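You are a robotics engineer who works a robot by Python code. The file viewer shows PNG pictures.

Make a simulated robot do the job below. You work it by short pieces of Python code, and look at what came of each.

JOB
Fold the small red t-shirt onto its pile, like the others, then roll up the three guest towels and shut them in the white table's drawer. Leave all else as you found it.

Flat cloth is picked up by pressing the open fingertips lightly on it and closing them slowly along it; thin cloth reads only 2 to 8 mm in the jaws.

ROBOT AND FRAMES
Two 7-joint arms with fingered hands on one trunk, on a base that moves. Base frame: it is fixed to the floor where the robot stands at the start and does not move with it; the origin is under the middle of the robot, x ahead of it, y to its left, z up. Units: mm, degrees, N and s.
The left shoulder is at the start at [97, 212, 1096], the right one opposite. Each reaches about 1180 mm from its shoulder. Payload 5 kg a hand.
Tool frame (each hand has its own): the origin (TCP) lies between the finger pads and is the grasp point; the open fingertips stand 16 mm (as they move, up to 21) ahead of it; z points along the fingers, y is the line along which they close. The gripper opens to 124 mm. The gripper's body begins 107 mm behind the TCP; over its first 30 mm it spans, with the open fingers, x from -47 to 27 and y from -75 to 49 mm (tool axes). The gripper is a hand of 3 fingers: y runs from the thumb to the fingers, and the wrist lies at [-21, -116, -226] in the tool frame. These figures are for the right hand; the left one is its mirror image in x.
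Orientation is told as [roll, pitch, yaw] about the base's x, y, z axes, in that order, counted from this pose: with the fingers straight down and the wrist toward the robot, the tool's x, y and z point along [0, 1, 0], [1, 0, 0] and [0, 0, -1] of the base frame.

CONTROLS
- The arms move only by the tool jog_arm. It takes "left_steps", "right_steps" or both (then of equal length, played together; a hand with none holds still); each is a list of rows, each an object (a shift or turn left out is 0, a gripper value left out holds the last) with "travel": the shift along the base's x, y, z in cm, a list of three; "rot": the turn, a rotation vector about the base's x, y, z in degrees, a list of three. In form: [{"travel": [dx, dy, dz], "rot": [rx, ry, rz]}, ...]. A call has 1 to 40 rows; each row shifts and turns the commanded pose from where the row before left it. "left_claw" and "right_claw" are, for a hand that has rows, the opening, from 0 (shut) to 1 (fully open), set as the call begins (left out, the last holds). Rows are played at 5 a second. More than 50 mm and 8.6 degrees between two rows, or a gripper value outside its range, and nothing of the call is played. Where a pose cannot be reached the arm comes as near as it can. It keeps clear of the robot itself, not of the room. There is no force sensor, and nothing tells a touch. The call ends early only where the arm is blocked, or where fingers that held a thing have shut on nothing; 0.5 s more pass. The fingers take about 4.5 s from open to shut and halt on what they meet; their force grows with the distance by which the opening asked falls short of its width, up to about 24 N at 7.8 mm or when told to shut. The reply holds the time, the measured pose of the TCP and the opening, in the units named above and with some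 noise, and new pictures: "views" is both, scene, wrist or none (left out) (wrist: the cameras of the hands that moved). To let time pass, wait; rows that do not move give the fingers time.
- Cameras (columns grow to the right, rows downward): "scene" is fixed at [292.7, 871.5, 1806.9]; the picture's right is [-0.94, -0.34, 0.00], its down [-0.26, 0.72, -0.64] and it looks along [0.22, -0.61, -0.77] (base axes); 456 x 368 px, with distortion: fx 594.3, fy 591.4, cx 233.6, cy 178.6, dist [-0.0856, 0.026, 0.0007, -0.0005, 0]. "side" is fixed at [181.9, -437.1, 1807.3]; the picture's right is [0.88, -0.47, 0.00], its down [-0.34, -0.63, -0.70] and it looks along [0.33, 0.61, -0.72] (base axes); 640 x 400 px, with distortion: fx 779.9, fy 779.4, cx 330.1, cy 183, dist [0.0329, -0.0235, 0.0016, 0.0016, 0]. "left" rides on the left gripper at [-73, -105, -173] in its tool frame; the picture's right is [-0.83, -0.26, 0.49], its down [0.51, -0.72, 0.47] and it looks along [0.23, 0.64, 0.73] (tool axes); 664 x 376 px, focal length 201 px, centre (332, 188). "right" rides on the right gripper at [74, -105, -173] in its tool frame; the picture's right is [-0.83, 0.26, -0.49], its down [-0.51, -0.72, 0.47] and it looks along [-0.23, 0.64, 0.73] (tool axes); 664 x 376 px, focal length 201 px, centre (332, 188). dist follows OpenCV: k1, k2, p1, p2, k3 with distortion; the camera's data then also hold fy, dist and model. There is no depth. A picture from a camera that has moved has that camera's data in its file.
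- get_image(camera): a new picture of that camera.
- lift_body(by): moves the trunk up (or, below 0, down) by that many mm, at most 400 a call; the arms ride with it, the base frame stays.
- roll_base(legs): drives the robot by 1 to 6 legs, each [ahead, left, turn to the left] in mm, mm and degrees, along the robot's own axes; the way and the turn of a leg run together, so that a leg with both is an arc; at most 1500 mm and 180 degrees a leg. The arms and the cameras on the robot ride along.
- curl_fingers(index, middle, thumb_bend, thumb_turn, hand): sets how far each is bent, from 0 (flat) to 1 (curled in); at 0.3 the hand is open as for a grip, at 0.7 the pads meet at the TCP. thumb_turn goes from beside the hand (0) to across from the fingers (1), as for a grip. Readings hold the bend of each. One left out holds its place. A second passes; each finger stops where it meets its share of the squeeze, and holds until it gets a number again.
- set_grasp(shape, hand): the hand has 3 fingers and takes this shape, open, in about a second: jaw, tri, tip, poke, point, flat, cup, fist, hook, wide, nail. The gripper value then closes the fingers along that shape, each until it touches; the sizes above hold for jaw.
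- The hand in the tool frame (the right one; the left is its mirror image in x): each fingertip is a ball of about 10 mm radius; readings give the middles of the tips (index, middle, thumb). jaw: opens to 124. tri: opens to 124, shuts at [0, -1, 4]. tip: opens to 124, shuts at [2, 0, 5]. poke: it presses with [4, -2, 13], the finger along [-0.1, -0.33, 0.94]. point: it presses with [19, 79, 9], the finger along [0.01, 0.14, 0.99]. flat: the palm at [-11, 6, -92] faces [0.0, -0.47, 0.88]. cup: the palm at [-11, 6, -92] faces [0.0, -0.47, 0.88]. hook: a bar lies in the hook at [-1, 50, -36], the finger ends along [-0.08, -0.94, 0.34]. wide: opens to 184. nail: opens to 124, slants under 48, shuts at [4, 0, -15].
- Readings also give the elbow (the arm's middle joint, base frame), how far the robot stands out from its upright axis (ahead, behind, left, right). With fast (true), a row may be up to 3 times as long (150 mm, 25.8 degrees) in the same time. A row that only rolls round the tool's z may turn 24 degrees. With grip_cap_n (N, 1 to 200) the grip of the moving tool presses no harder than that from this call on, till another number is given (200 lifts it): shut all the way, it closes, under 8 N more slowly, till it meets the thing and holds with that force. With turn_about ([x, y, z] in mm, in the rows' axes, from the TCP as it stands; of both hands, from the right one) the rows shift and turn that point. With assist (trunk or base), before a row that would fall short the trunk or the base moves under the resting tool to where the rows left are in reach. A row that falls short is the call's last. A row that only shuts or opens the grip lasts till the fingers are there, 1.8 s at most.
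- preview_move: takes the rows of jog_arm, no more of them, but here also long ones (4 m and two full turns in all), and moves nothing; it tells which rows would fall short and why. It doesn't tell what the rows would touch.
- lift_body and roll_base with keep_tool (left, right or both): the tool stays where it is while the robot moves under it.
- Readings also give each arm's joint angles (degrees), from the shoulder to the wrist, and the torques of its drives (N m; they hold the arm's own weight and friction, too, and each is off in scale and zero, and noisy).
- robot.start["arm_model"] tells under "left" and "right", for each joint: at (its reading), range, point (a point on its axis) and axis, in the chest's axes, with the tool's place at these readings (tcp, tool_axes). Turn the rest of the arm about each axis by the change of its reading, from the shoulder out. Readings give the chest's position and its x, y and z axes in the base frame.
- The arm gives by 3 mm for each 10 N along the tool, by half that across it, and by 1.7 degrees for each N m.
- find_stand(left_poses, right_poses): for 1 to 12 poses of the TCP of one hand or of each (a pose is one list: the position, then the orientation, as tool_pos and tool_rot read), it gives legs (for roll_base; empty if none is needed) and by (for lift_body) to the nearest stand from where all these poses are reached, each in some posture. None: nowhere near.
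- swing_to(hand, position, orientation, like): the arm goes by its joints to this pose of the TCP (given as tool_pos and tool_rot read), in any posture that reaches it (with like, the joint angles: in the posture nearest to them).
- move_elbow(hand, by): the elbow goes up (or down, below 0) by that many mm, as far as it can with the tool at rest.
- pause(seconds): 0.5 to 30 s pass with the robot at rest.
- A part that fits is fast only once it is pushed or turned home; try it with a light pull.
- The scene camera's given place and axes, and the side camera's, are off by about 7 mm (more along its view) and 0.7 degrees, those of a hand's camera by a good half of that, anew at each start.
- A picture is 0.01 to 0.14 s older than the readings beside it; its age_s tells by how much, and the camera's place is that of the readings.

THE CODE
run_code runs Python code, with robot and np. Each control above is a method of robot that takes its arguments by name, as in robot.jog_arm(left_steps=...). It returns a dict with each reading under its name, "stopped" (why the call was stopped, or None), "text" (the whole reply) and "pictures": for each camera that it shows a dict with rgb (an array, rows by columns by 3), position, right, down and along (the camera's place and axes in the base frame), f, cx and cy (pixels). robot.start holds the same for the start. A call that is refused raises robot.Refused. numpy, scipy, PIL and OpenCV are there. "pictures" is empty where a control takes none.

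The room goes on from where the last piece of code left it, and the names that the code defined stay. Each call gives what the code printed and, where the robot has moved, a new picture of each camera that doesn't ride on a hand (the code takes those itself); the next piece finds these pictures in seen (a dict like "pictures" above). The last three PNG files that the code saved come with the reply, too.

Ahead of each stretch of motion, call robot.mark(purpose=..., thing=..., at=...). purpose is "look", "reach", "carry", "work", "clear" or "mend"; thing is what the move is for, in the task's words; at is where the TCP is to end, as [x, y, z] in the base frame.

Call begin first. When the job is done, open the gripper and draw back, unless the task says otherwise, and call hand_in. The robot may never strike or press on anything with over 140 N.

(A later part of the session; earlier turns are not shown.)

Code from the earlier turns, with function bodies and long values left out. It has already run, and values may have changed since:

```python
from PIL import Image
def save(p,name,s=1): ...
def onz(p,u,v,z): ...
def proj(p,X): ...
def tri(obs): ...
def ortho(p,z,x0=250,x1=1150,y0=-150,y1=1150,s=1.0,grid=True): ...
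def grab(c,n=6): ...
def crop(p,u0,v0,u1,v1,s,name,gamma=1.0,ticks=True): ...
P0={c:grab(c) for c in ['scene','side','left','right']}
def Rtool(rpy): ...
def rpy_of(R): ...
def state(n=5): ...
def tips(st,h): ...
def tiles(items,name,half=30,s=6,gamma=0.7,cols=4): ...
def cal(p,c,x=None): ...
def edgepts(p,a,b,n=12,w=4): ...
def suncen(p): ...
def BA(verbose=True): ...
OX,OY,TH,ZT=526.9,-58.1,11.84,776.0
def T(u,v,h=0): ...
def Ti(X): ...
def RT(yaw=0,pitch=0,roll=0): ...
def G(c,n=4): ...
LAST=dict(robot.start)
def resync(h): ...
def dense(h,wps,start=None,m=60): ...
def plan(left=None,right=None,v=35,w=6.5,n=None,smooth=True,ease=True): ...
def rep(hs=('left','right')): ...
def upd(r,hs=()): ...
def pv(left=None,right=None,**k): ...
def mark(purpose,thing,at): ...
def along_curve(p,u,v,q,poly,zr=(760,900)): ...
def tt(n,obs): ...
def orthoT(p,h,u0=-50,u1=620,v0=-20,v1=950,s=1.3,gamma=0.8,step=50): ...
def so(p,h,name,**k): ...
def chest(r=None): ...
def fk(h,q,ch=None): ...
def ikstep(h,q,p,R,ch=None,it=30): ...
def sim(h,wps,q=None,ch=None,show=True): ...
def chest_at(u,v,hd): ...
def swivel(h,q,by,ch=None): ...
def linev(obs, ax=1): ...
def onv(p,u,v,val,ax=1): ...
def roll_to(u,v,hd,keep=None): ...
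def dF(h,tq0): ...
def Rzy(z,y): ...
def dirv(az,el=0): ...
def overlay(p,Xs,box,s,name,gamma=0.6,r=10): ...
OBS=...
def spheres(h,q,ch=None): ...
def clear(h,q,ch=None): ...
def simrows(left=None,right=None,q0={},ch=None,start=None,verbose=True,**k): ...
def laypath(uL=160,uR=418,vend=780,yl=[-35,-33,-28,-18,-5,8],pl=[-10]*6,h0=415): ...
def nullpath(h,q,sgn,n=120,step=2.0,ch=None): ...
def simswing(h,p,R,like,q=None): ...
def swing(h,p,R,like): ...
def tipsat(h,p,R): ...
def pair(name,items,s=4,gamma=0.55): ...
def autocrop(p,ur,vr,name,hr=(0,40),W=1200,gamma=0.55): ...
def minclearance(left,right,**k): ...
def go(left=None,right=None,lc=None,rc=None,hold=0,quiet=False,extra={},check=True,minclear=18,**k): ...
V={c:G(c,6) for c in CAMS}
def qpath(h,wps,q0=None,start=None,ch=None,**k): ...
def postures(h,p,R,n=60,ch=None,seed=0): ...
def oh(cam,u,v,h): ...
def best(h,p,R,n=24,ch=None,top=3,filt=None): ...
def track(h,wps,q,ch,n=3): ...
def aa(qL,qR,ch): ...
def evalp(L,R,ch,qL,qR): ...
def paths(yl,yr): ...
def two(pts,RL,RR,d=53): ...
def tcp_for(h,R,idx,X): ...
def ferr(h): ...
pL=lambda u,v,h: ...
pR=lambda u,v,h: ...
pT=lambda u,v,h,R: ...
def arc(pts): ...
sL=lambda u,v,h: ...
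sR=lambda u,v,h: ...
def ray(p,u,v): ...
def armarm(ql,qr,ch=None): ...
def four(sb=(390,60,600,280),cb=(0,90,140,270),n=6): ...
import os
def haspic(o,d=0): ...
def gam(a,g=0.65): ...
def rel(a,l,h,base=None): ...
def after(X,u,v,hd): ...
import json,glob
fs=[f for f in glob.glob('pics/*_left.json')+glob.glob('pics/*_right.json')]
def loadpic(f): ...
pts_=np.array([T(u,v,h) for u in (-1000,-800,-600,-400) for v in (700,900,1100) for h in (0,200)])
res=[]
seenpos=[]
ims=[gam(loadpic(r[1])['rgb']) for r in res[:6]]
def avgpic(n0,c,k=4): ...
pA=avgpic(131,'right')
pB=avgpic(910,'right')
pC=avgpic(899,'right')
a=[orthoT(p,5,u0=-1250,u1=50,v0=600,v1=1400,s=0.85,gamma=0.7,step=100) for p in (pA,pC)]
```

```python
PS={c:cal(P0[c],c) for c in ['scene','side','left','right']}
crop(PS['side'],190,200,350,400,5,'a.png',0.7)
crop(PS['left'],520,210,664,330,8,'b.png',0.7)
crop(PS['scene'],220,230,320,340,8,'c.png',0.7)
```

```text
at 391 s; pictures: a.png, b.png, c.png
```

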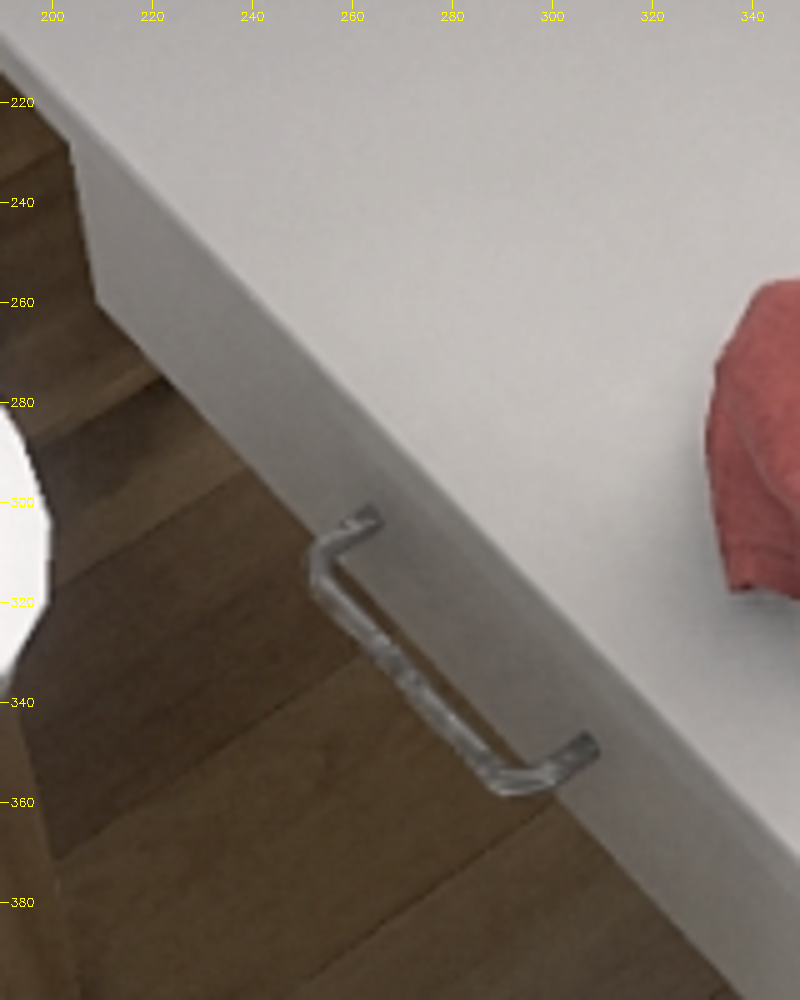

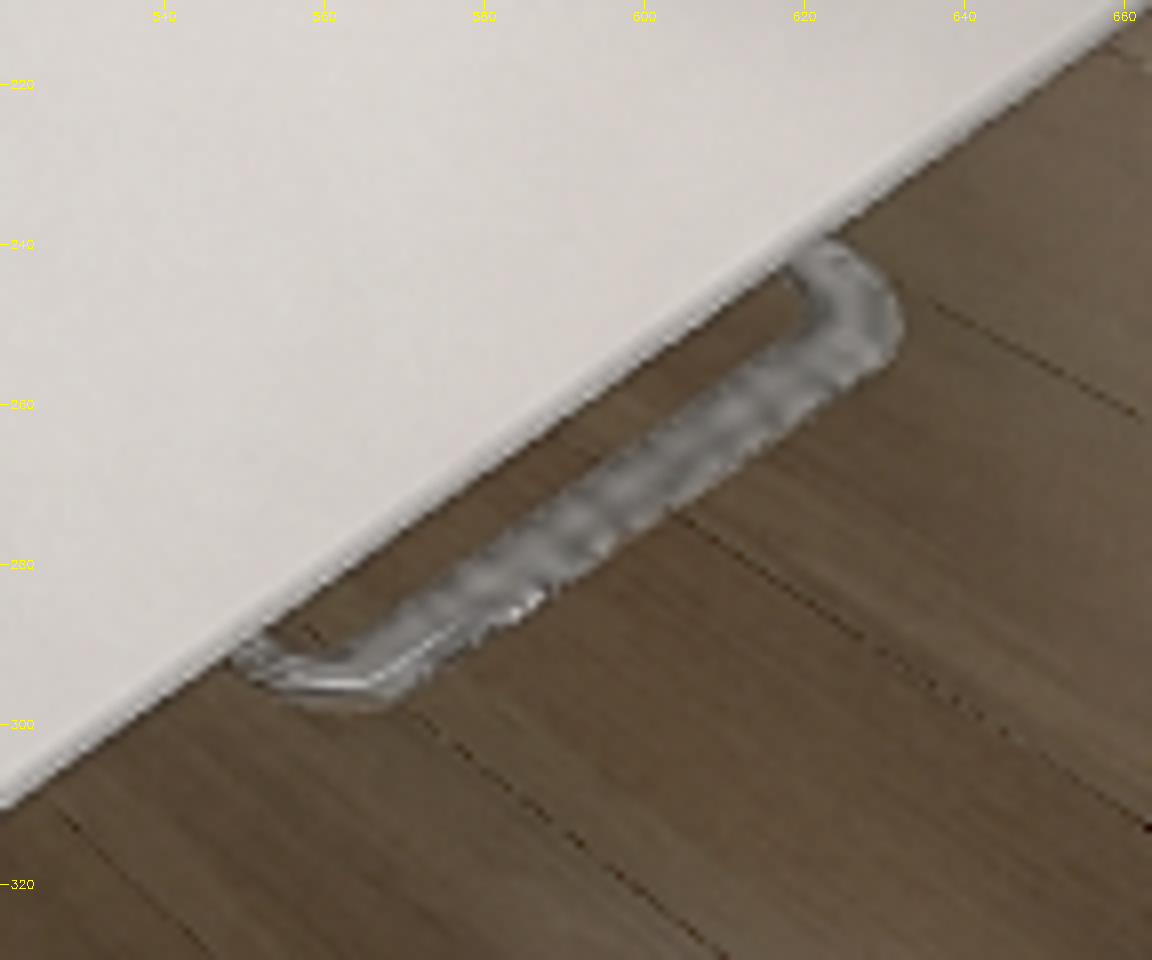

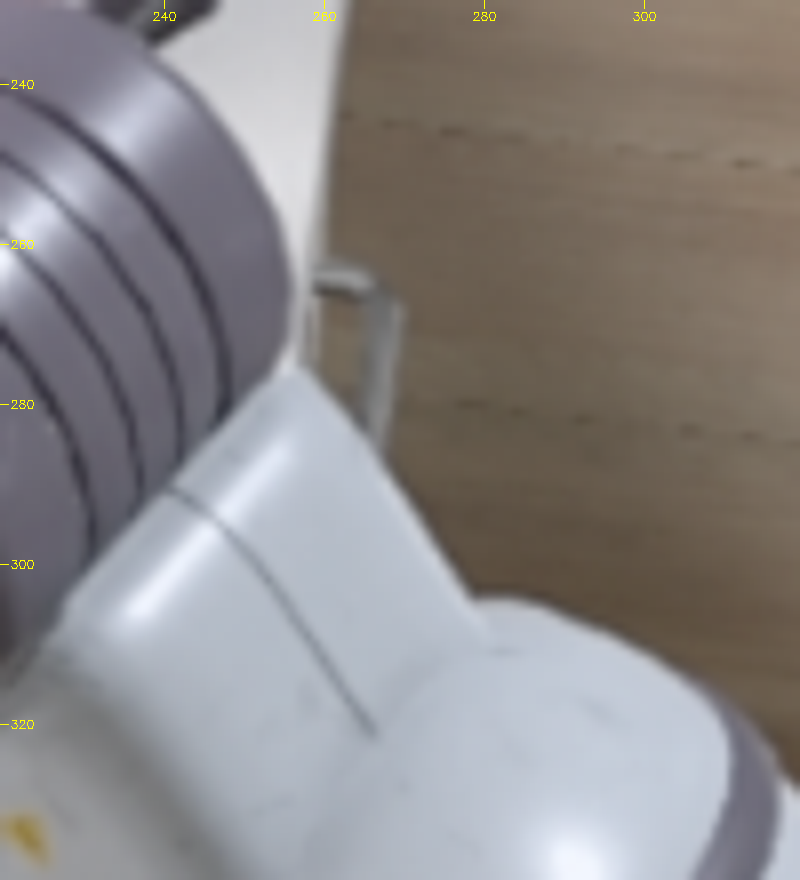

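```python
V['scene']=G('scene',8);crop(V['scene'],230,240,300,340,10,'a.png',0.7)
def t2(n,obs):
    X,e=tri(obs);print(n,Ti(X).round(1),e);return X
A=t2('bar left',[(PS['side'],253.5,315),(PS['left'],567,295)])
B=t2('bar right',[(PS['side'],290,356),(PS['left'],628.5,251.5),(PS['scene'],267.5,268)])
def onu(p,u,v,uu):
    o,d=ray(p,u,v);o_=Ti(o);d_=Ti(o+d)-o_;return o_+d_*(uu-o_[0])/d_[0]
def onv(p,u,v,vv):
    o,d=ray(p,u,v);o_=Ti(o);d_=Ti(o+d)-o_;return o_+d_*(vv-o_[1])/d_[1]
hb=(Ti(A)[2]+Ti(B)[2])/2
for n,(a,b) in dict(footL=(264.5,302.5),footR=(307.5,348)).items(): print(n,Ti(onz(PS['side'],a,b,ZT+hb)).round(1))
for uu in (0,5,10):
    print(uu,[onu(PS['side'],a,b,uu).round(0).tolist() for a,b in [(203,228),(209,260),(336,398)]])
print('edge top/bottom',onu(PS['side'],200,218,0).round(0),onu(PS['side'],200,225,0).round(0))
```

```text
bar left [-19.6 378.7 -87.8] [1.1, 1.1]
bar right [-19.2 276.3 -91.3] [0.3, 0.9, 0.8]
footL [ 12.1 388.  -89.5]
footR [ 12.1 268.5 -89.5]
0 [[0.0, 549.0, -25.0], [0.0, 548.0, -115.0], [0.0, 181.0, -119.0]]
5 [[5.0, 559.0, -37.0], [5.0, 558.0, -129.0], [5.0, 187.0, -133.0]]
10 [[10.0, 569.0, -50.0], [10.0, 568.0, -143.0], [10.0, 193.0, -147.0]]
edge top/bottom [  0. 554.  -2.] [  0. 559. -25.]
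at 391 s; pictures: a.png
```

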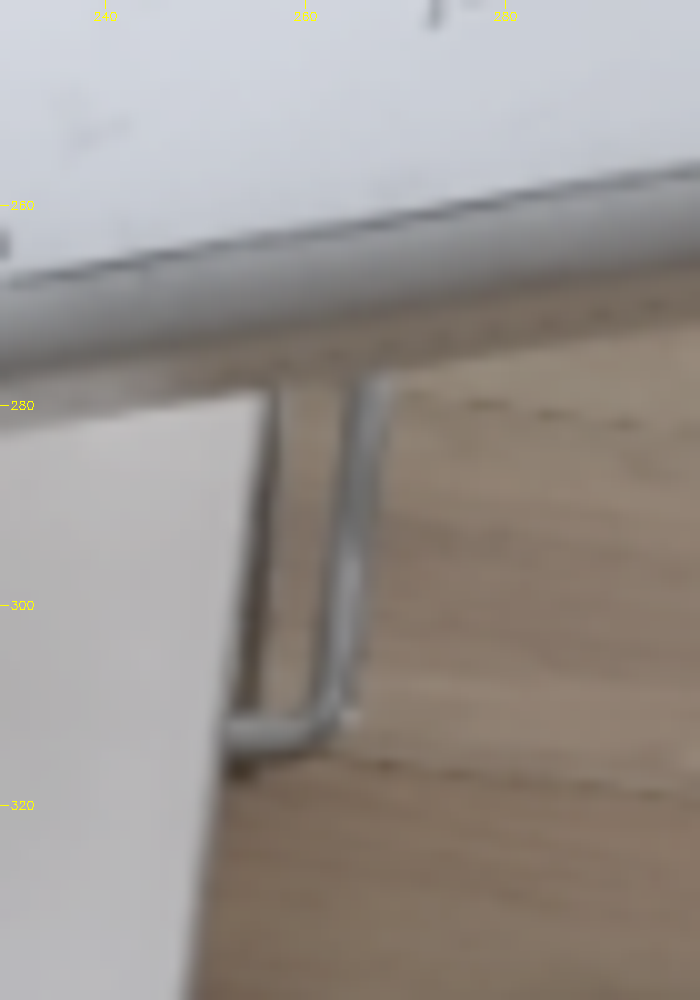

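```python
V['left']=G('left',8)
crop(V['left'],130,230,330,376,6,'a.png',0.6)
def ontool(p,u,v,h,x,st=None):
    st=st or LAST;R=Rtool(st[h+'_tool_rot']);c=np.array(st[h+'_tool_pos']);o,d=ray(p,u,v);o=R.T@(o-c);d=R.T@d;return o+d*(x-o[0])/d[0]
for a,b in [(282,287),(259,294),(292,284)]: print(ontool(V['left'],a,b,'right',19).round(0))
print(proj(V['left'],tips(LAST,'right')))
```

```text
[19. 44. -4.]
[ 19.  49. -33.]
[19. 42. 11.]
[[281.99807123 281.994306  ]
 [270.23228108 288.49724803]
 [270.10230448 232.56223683]]
at 391 s; pictures: a.png
```

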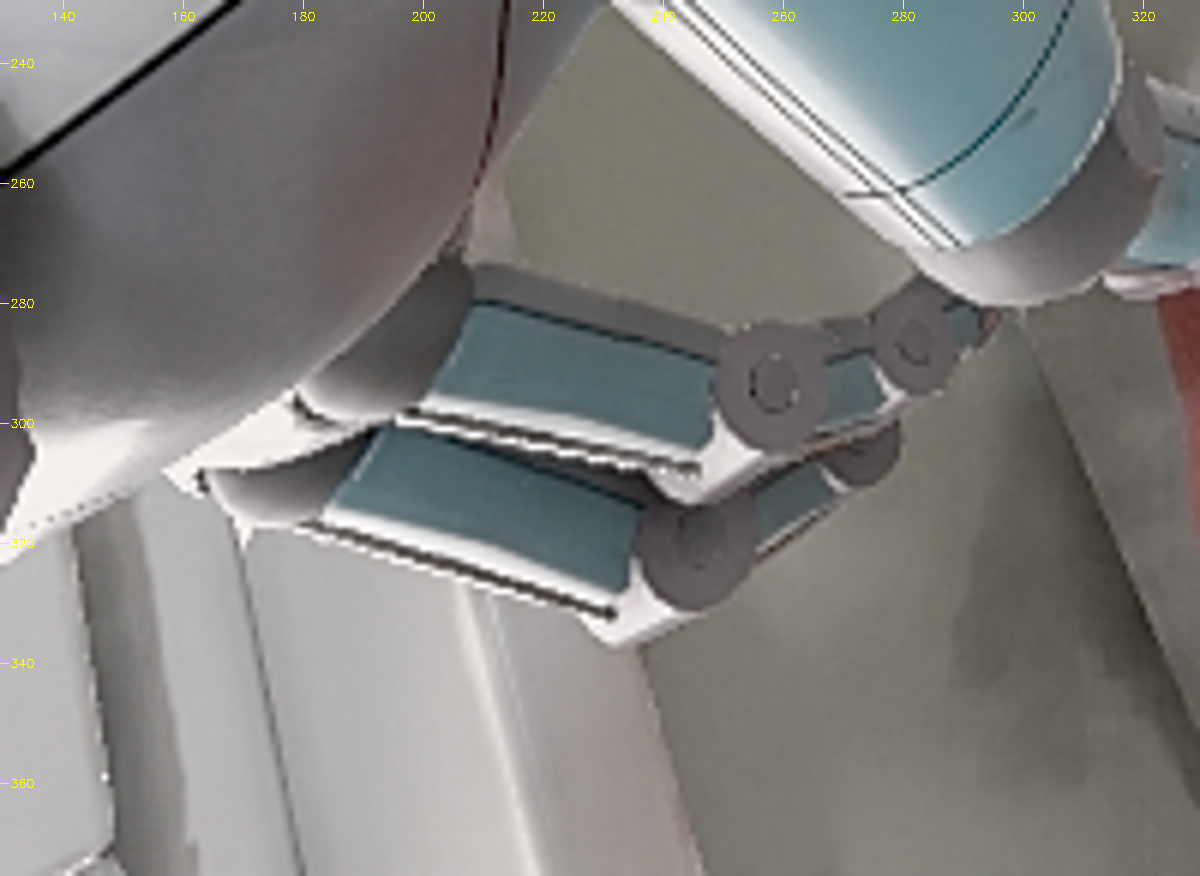

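```python
OBS['towels']=([-640,670,0],[-20,1220,55]);OBS['desk']=([-1270,640,-150],[0,1380,0]);OBS['purple']=([-1250,980,0],[-910,1350,60]);OBS['pile']=([295,100,0],[487,352,88])
ch=chest_at(-860,220,12)
Rh=RT(0,-28,0)
for u in (-35,-180,-320):
    best('right',T(u,328,-115),Rh,ch=ch,top=2)
mark('reach',"white table's drawer handle",T(-35,328,-115))
roll_to(-860,220,12)
for c in ['side','scene']: V[c]=G(c,6)
Image.fromarray(gam(V['side']['rgb'])).resize((1280,800),Image.BICUBIC).save('a.png')
```

```text
right [ -35.  328. -115.] [ 60.  22. -53.  92. -24. -66.  73.] elb [-475.  -71.   31.] (16, 'hand', 'table')
right [ -35.  328. -115.] [ 55.  18. -45.  92. -27. -63.  66.] elb [-509.  -47.    4.] (16, 'hand', 'table')
right [-180.  328. -115.] [ 46.  22. -51. 109. -34. -74.  70.] elb [-576.  -92.  -18.] (161, 'hand', 'table')
right [-180.  328. -115.] [ 51.  25. -58. 109. -32. -77.  75.] elb [-540. -109.    3.] (161, 'hand', 'table')
right [-320.  328. -115.] [ 33.  21. -55. 120. -46. -80.  70.] elb [-673. -106.  -40.] (210, 'cam', 'desk')
right [-320.  328. -115.] [ 30.  19. -52. 120. -48. -77.  67.] elb [-699.  -95.  -46.] (210, 'cam', 'desk')
t 393.8 base [-370.1, -15.4, 24.0] [-869.  226.    0.] 12.2 chest [-310.7, 5.7, 1201.5] [[0.7879, 0.3477, -0.5083], [-0.4038, 0.9148, -0.0001], [0.465, 0.2053, 0.8612]] [870.0, 280.0, 330.0, 640.0]
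left T [-142.9  198.5  151.2] base [346.3 106.9 927.2] rot [18.1, 21.9, -65.3] err [0. 0. 0.] 0.0 w 49.3 
   tips [[-7.8, 33.6, 5.0], [15.8, 34.0, 4.2], [-0.6, -35.4, 2.6]] tip h [132.  139.4 161.9] 
   q [98.2, 8.2, -64.8, 94.4, 57.3, -92.7, -23.5] tq [35.99, -5.18, 21.46, 6.6, -0.01, 0.76, 0.08] elb [14.9, 420.1, 1023.0]
right T [-39.8 203.  151.1] base [446.3 132.4 927.1] rot [-3.2, -18.0, 112.7] err [0. 0. 0.] 0.0 w 50.5 
   tips [[8.9, 35.2, 4.7], [-15.7, 33.8, 4.5], [0.6, -36.5, 2.7]] tip h [157.  158.1 137.2] 
   q [104.9, 49.4, -75.6, 79.5, 129.7, -63.7, -72.8] tq [58.54, 9.17, 23.96, 5.02, 1.09, 0.57, -0.14] elb [229.0, -359.9, 1109.1]
at 394 s; pictures: scene, side, a.png
```

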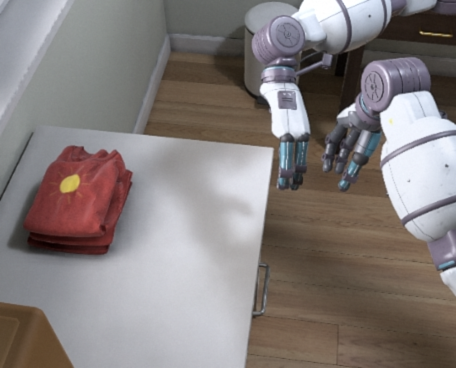

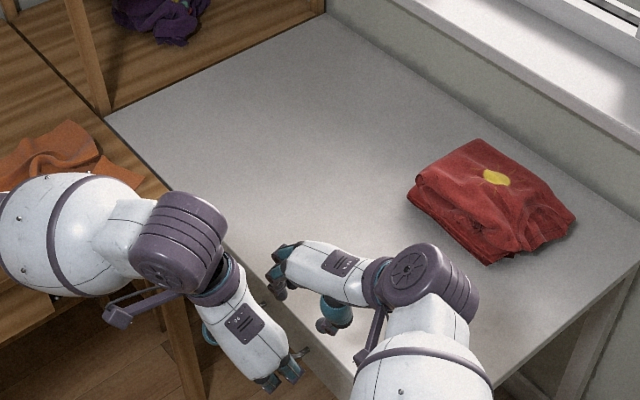

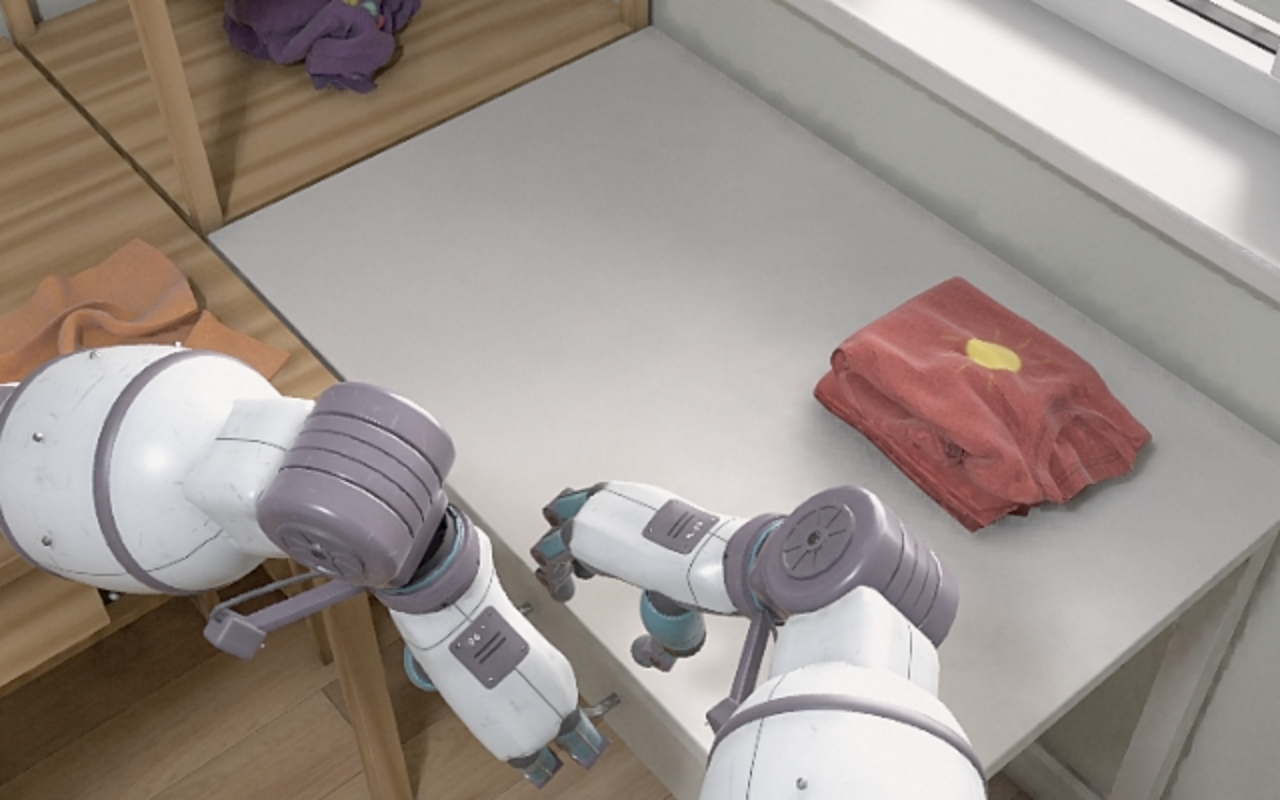

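```python
L=[(T(-190,300,175),RT(-55,12,10)),(T(-235,450,200),RT(-18,-2,3)),(T(-260,570,200),RT(15,-12,0))]
Rr=[(T(-55,215,140),RT(72,-18,-2)),(T(-85,275,60),RT(35,-23,0)),(T(-56,331,-52),RT(0,-28,0))]
Q,E=simrows(L,Rr,v=35,w=7.5)
o,e=plan(L,Rr,v=35,w=7.5);print(robot.preview_move(**o)['text'])
```

```text
left 16 rows err 0.1 clear (43, 'elbow', 'towels', 12) q [ 69.  49. -32. 134.  31. -95.  53.] elb [-681.  832.  176.] wr [-420.  549.  396.]
right 16 rows err 0.1 clear (45, 'hand', 'table', 15) q [ 77.  31. -74. 101. -12. -78.  86.] elb [-391. -114.  127.] wr [-264.  310.   93.]
  arm-arm (46, 'hand', 'hand', 0)
every row is in reach
left fingertips at the last pose, as now bent (base frame): [[190.0, 455.0, 978.0], [180.0, 476.0, 978.0], [125.0, 431.0, 965.0]]
right fingertips at the last pose, as now bent (base frame): [[436.0, 269.0, 735.0], [440.0, 246.0, 735.0], [375.0, 249.0, 704.0]]
at 394 s; pictures: scene, side
```

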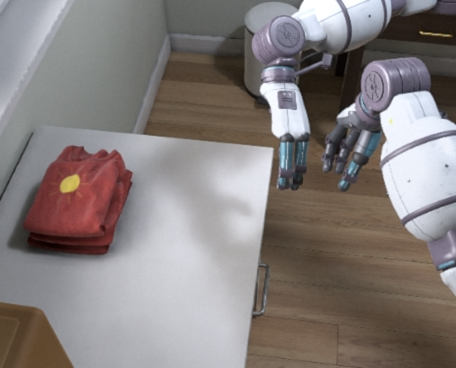

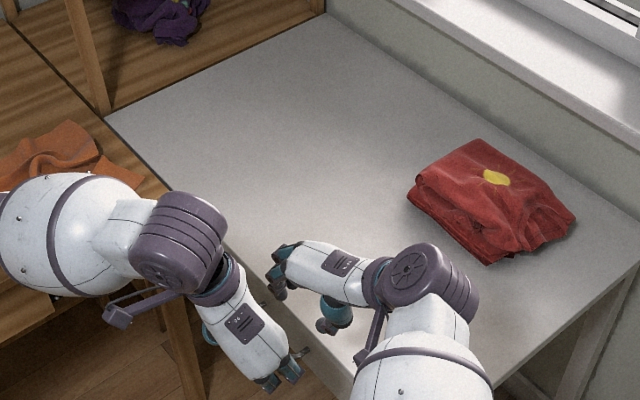

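```python
L=[(T(-190,300,185),RT(-55,12,10)),(T(-230,450,220),RT(-18,2,0)),(T(-240,560,230),RT(12,-5,-4))]
Rr=[(T(-58,215,140),RT(72,-18,-2)),(T(-90,275,60),RT(35,-23,0)),(T(-58,331,-52),RT(0,-28,0))]
Q,E=simrows(L,Rr,v=35,w=7.5)
go(L,Rr,rc=0.3,v=35,w=7.5,hold=1)
for c in ['side','scene','left','right']: V[c]=G(c,6)
a=np.vstack([V['left']['rgb'],V['right']['rgb']]);Image.fromarray(gam(a)).resize((1328,1504),Image.BICUBIC).save('a.png')
crop(V['scene'],220,220,340,350,8,'b.png',0.6)
```

```text
left 16 rows err 0.1 clear (58, 'elbow', 'towels', 14) q [ 76.  46. -30. 128.  43. -98.  50.] elb [-642.  824.  193.] wr [-380.  568.  442.]
right 16 rows err 0.1 clear (47, 'hand', 'table', 15) q [ 77.  31. -74. 101. -12. -78.  86.] elb [-391. -114.  127.] wr [-266.  310.   93.]
  arm-arm (45, 'hand', 'hand', 0)
t 397.6 rows 17 clear (47, 'hand', 'table', 'right', 15)
left T [-240.   560.   229.5] base [ 177.1  440.7 1005.5] rot [-3.9, -5.1, 23.9] err [-0.  -0.  -0.5] 0.2 w 49.3 
   tips [[-7.8, 33.6, 5.0], [15.8, 34.0, 4.2], [-0.6, -35.4, 2.6]] tip h [228.  227.3 223.8] 
   q [75.3, 45.6, -30.1, 127.8, 42.7, -97.9, 49.4] tq [26.92, 8.06, 17.99, 3.7, -0.64, 0.98, 0.08] elb [-268.8, 615.0, 966.0]
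right T [-57.4 331.3 -52.3] base [402.7 254.4 723.7] rot [0.2, -28.1, 11.6] err [ 0.5  0.4 -0.3] 0.2 w 36.3 
   tips [[8.6, 27.9, 4.9], [-15.1, 27.9, 4.0], [-0.2, -29.1, 3.9]] tip h [-43.5 -42.7 -69.4] 
   q [75.6, 30.4, -72.4, 100.8, -13.1, -77.6, 85.0] tq [50.21, 6.29, 19.14, 13.5, -1.56, 0.25, -0.22] elb [162.2, -249.1, 895.0]
at 398 s; pictures: scene, side, a.png, b.png
```

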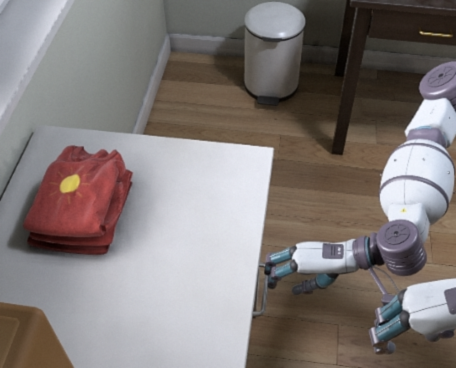

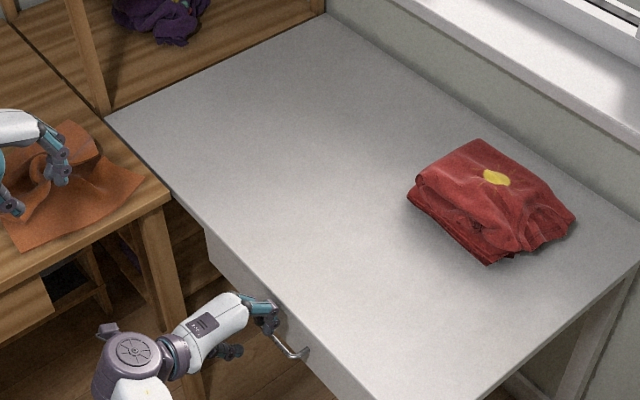

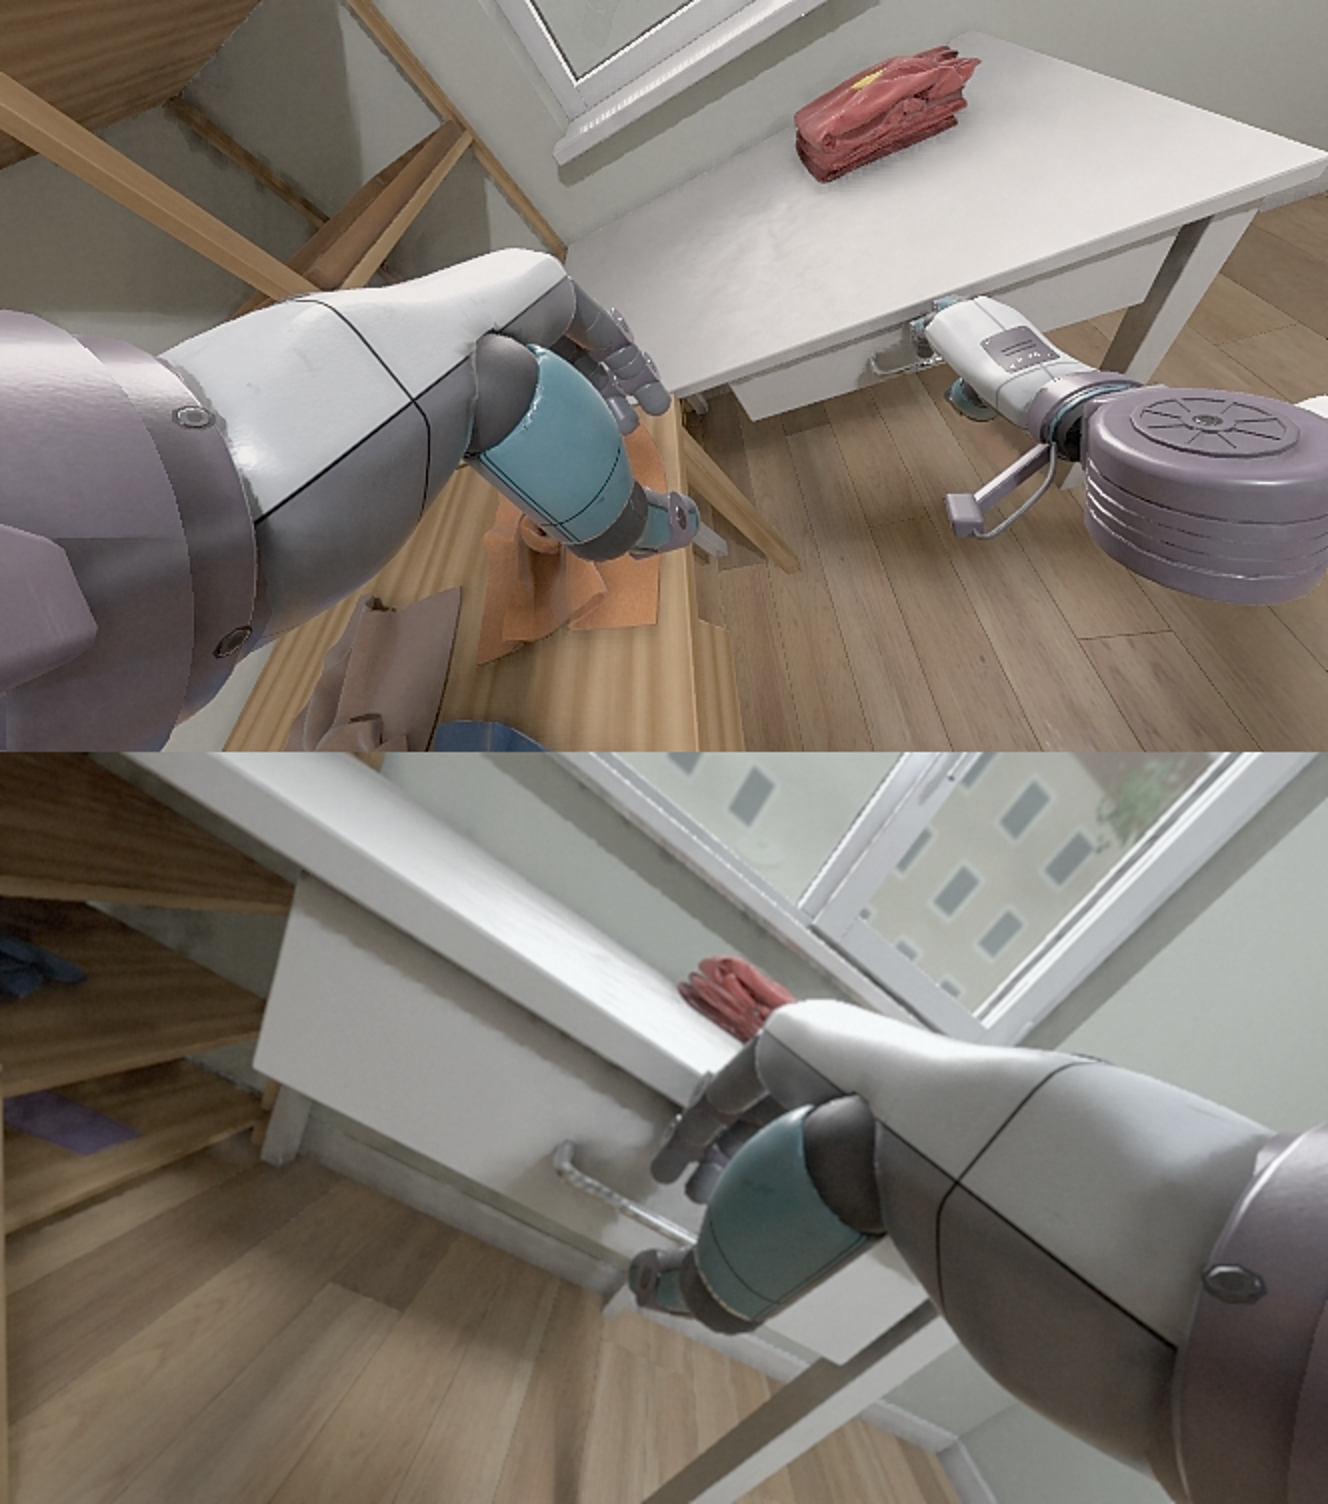

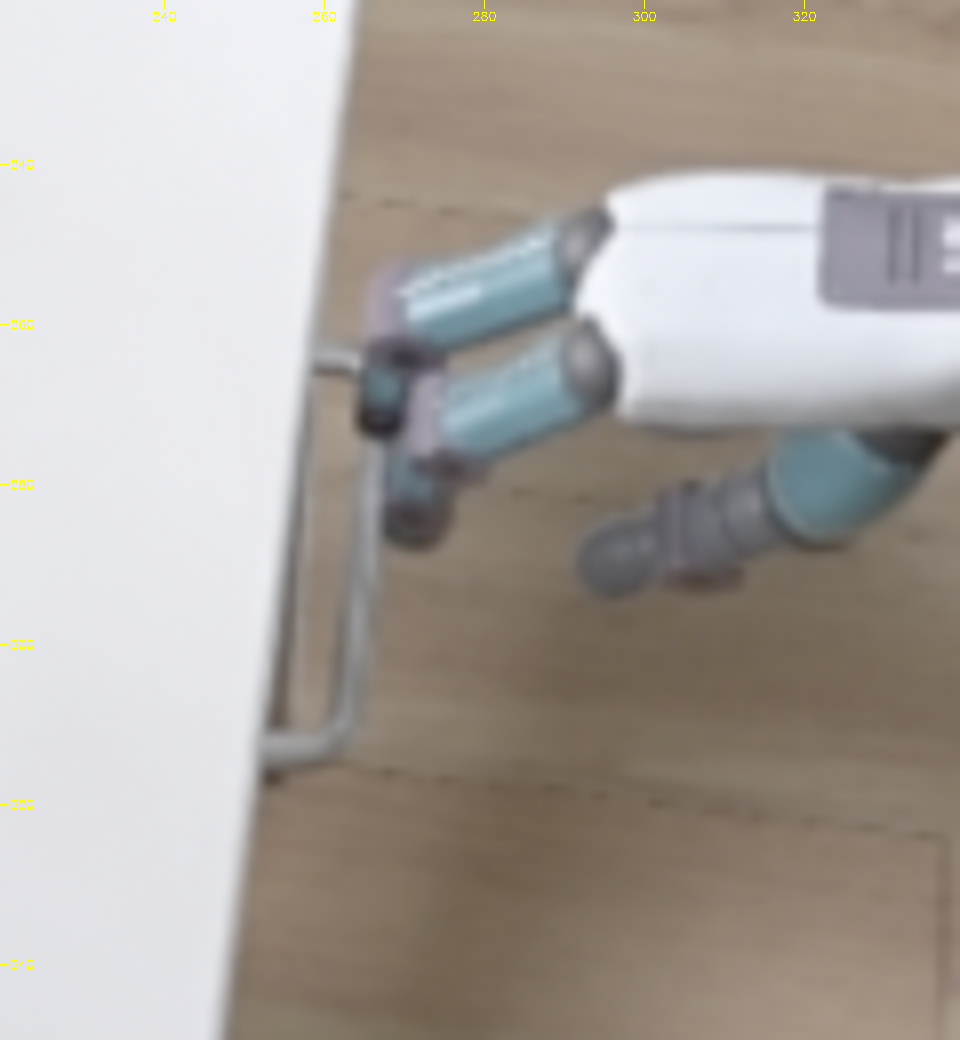

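```python
Xs=np.vstack([tips(LAST,'right'),T(-19.5,379,-89.5),T(-19.5,328,-89.5),T(-19.5,276,-89.5),T(12,388,-89.5),T(12,268.5,-89.5),T(12,570,-148),T(0,400,3),T(0,400,-25)])
overlay(V['right'],Xs,(110,100,380,300),4,'a.png',r=5)
overlay(V['scene'],Xs,(220,220,340,350),8,'b.png',r=5)
overlay(V['side'],Xs,(190,260,330,390),7,'c.png',r=5)
```

```text
at 398 s; pictures: a.png, b.png, c.png
```

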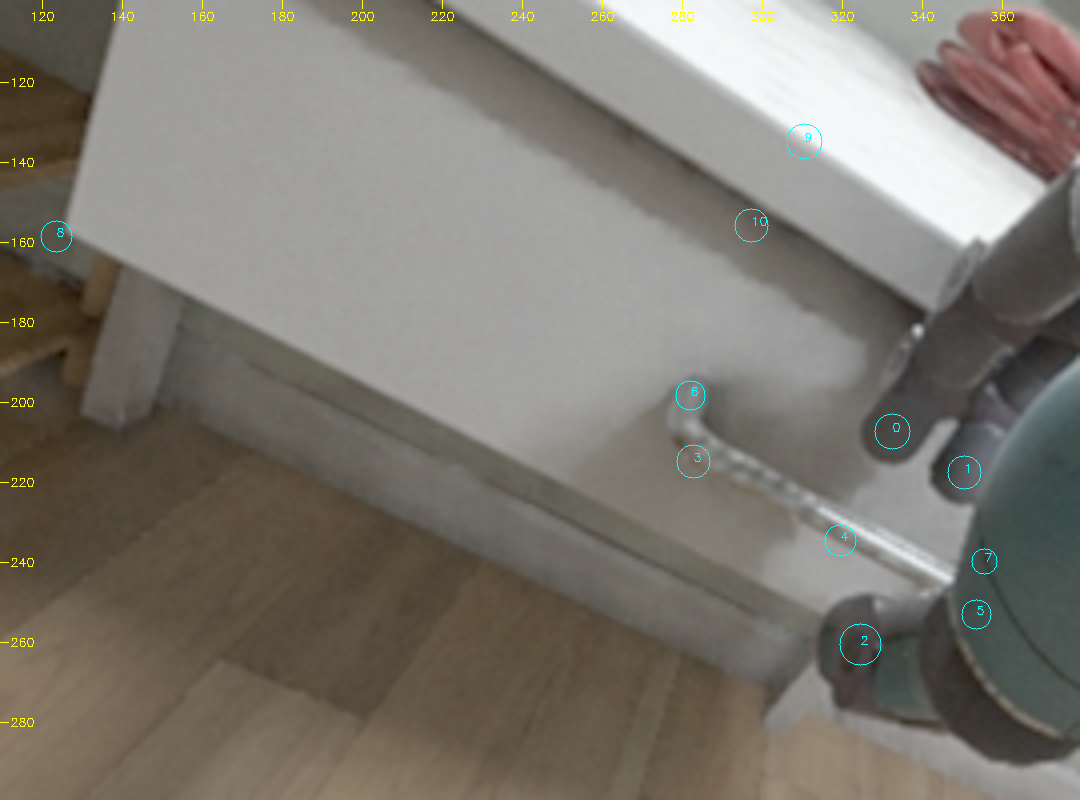

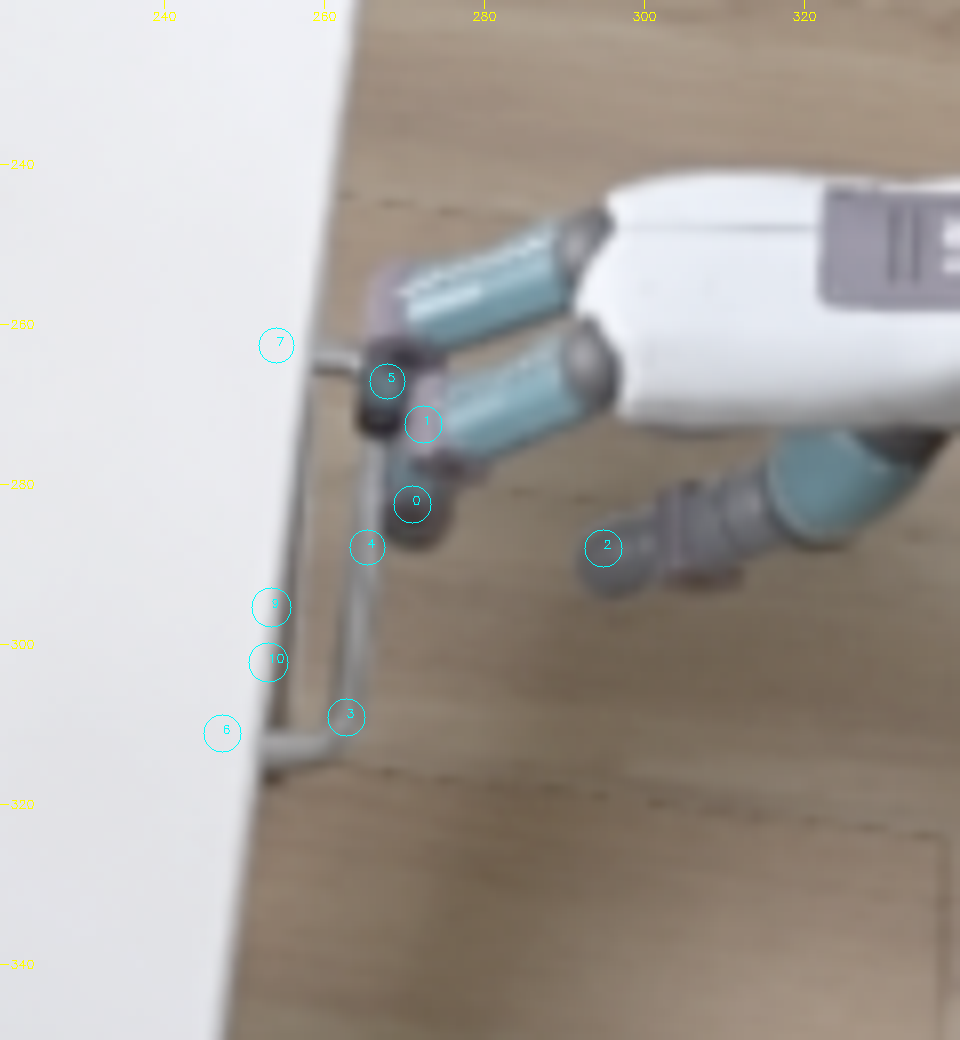

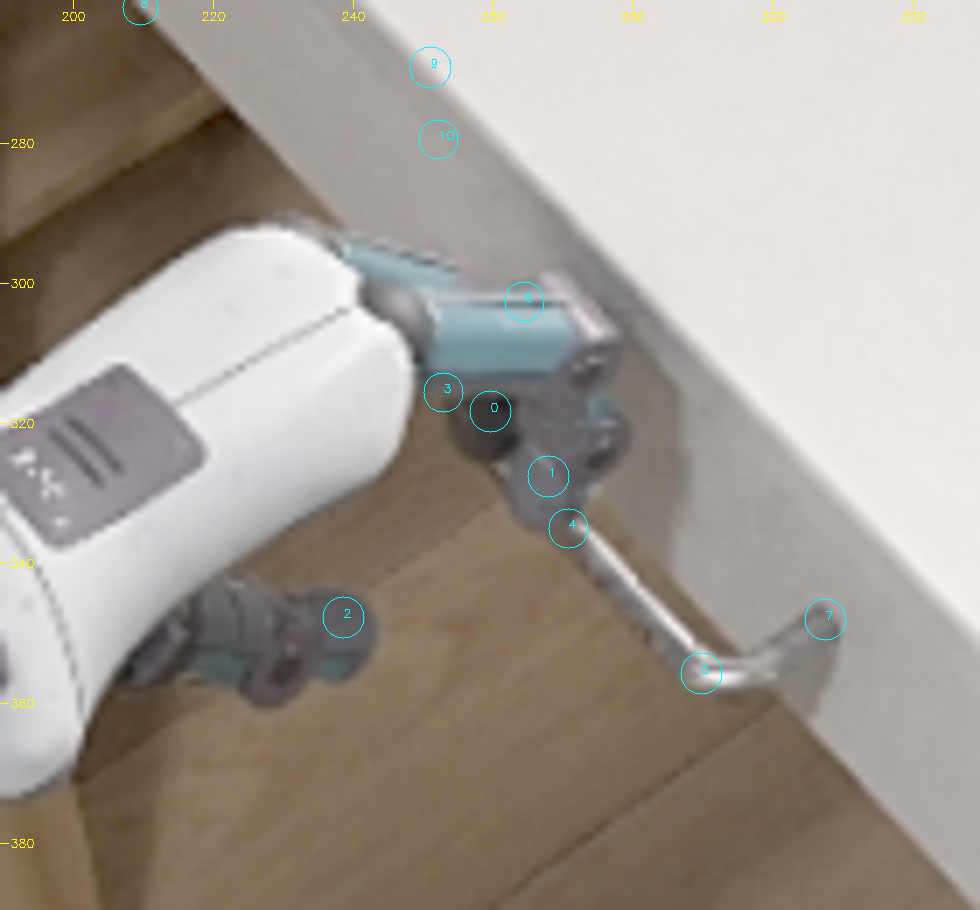

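```python
Rh=RT(0,-40,0)
Rr=[(T(-43,331,-79),RT(0,-37,0)),(T(-28,331,-92),Rh),(T(-27,331,-115),Rh)]
simrows(None,Rr,v=10,w=4)
go(None,Rr,v=10,w=4,hold=1,minclear=0)
for c in ['side','scene','right']: V[c]=G(c,6)
crop(V['right'],230,130,400,300,6,'a.png',0.6)
crop(V['scene'],220,240,340,350,8,'b.png',0.6)
crop(V['side'],200,280,330,400,7,'c.png',0.6)
```

```text
right 9 rows err 0.2 clear (27, 'hand', 'table', 6) q [ 72.  27. -77.  89. -32. -71.  97.] elb [-413.  -92.   91.] wr [-261.  310.  -17.]
  arm-arm (248, 'hand', 'wrist', 0)
t 399.8 rows 10 clear (27, 'hand', 'table', 'right', 6)
right T [ -26.3  331.  -115.2] base [433.2 260.5 660.8] rot [0.3, -40.2, 11.5] err [ 0.6  0.2 -0.2] 0.3 w 36.6 
   tips [[8.1, 30.5, 4.5], [-15.1, 27.9, 4.0], [-0.2, -29.1, 3.9]] tip h [ -98.9 -100.3 -137. ] 
   q [71.6, 27.2, -75.8, 88.8, -32.8, -70.6, 97.3] tq [46.89, 5.99, 17.38, 14.0, -1.2, -0.07, -0.27] elb [137.8, -232.9, 865.0]
at 400 s; pictures: scene, side, a.png, b.png, c.png
```

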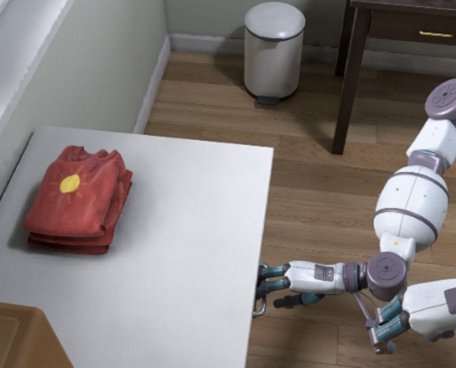

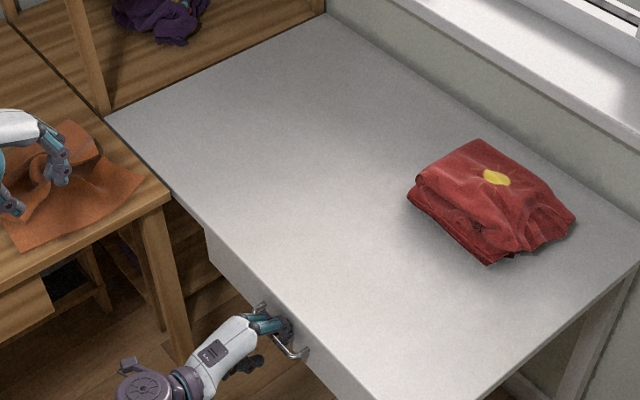

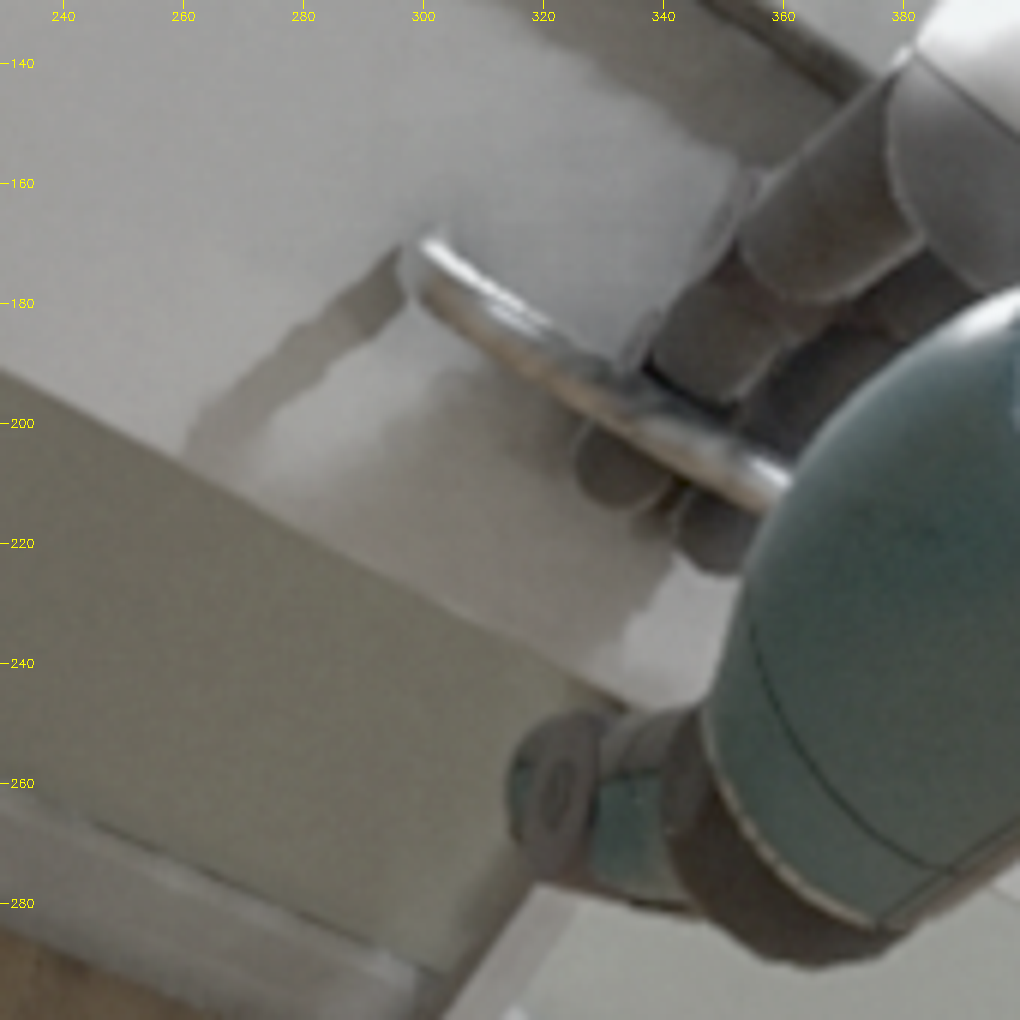

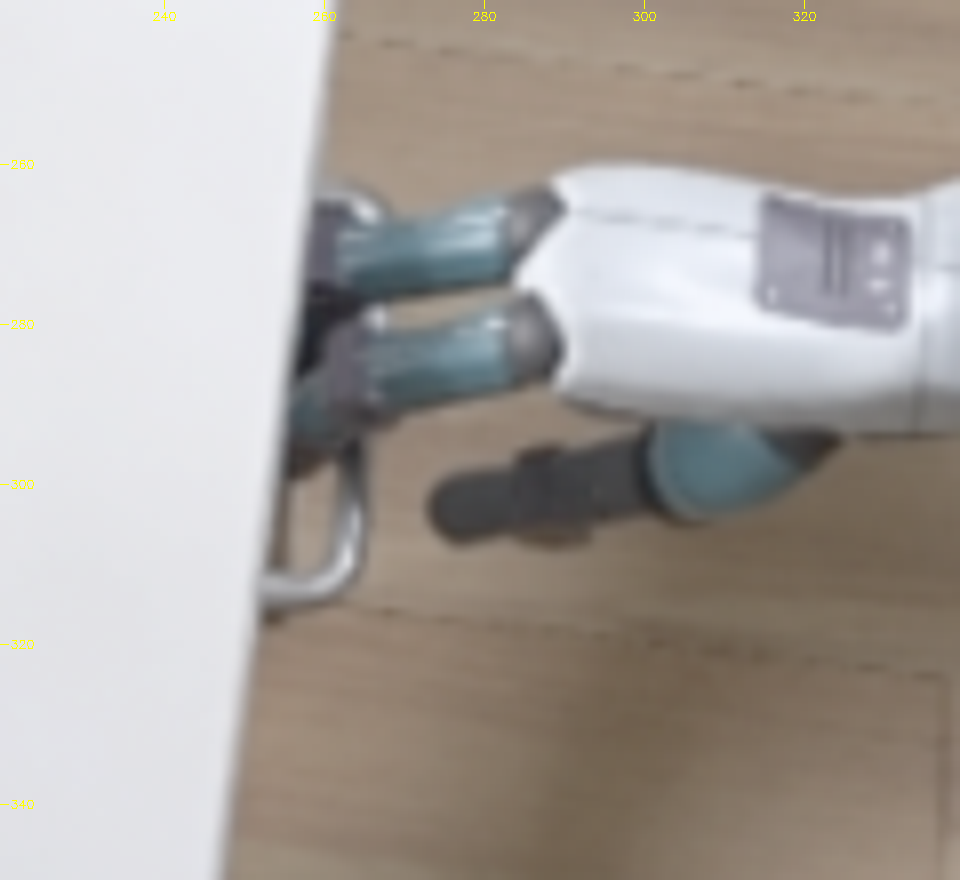

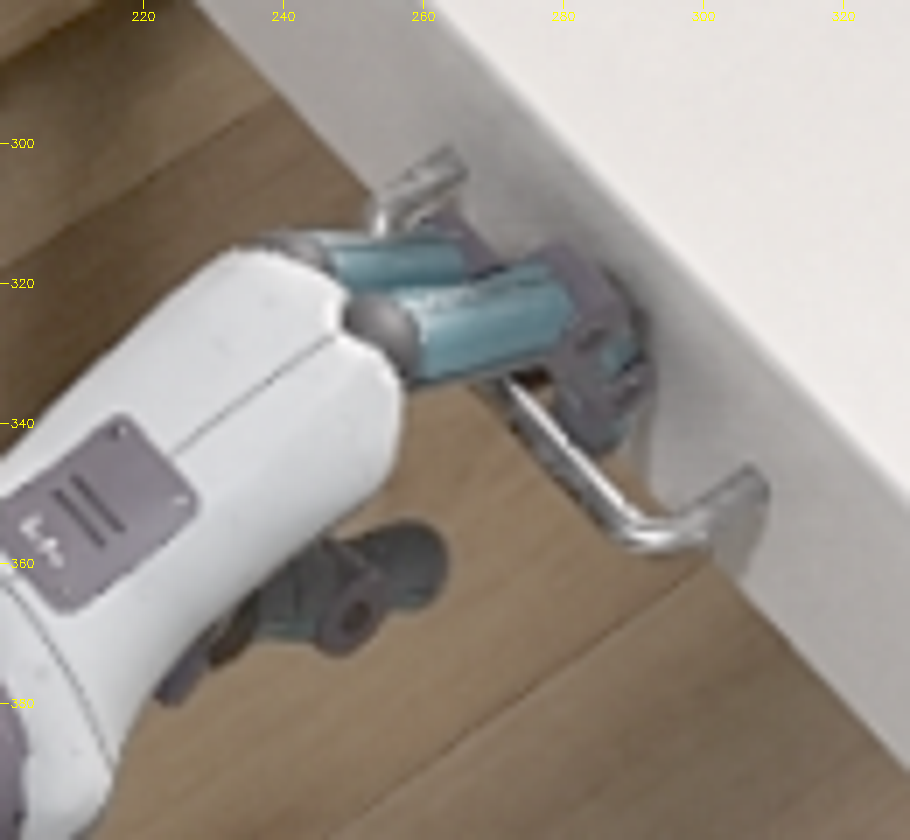

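```python
mark('work',"white table's drawer (pull open)",T(-310,331,-116))
go(None,[(T(-97,331,-117),Rh)],v=14,minclear=0)
for c in ['side','scene','right']: V[c]=G(c,4)
crop(V['right'],230,130,400,300,6,'a.png',0.6)
```

```text
t 401.5 rows 7 clear (32, 'hand', 'table', 'right', 0)
right T [ -92.5  330.7 -114.7] base [368.5 246.6 661.3] rot [0.5, -40.0, 11.3] err [4.5 0.6 2.3] 0.4 w 38.1 
   tips [[9.8, 29.3, 4.7], [-15.8, 28.6, 4.4], [-0.2, -29.1, 3.9]] tip h [ -99.4  -99.8 -136.4] 
   q [68.5, 29.0, -77.4, 97.2, -34.8, -77.3, 96.5] tq [29.49, 4.45, 8.28, 15.45, 0.16, 0.05, -0.42] elb [123.0, -254.0, 851.8]
at 402 s; pictures: scene, side, a.png
```

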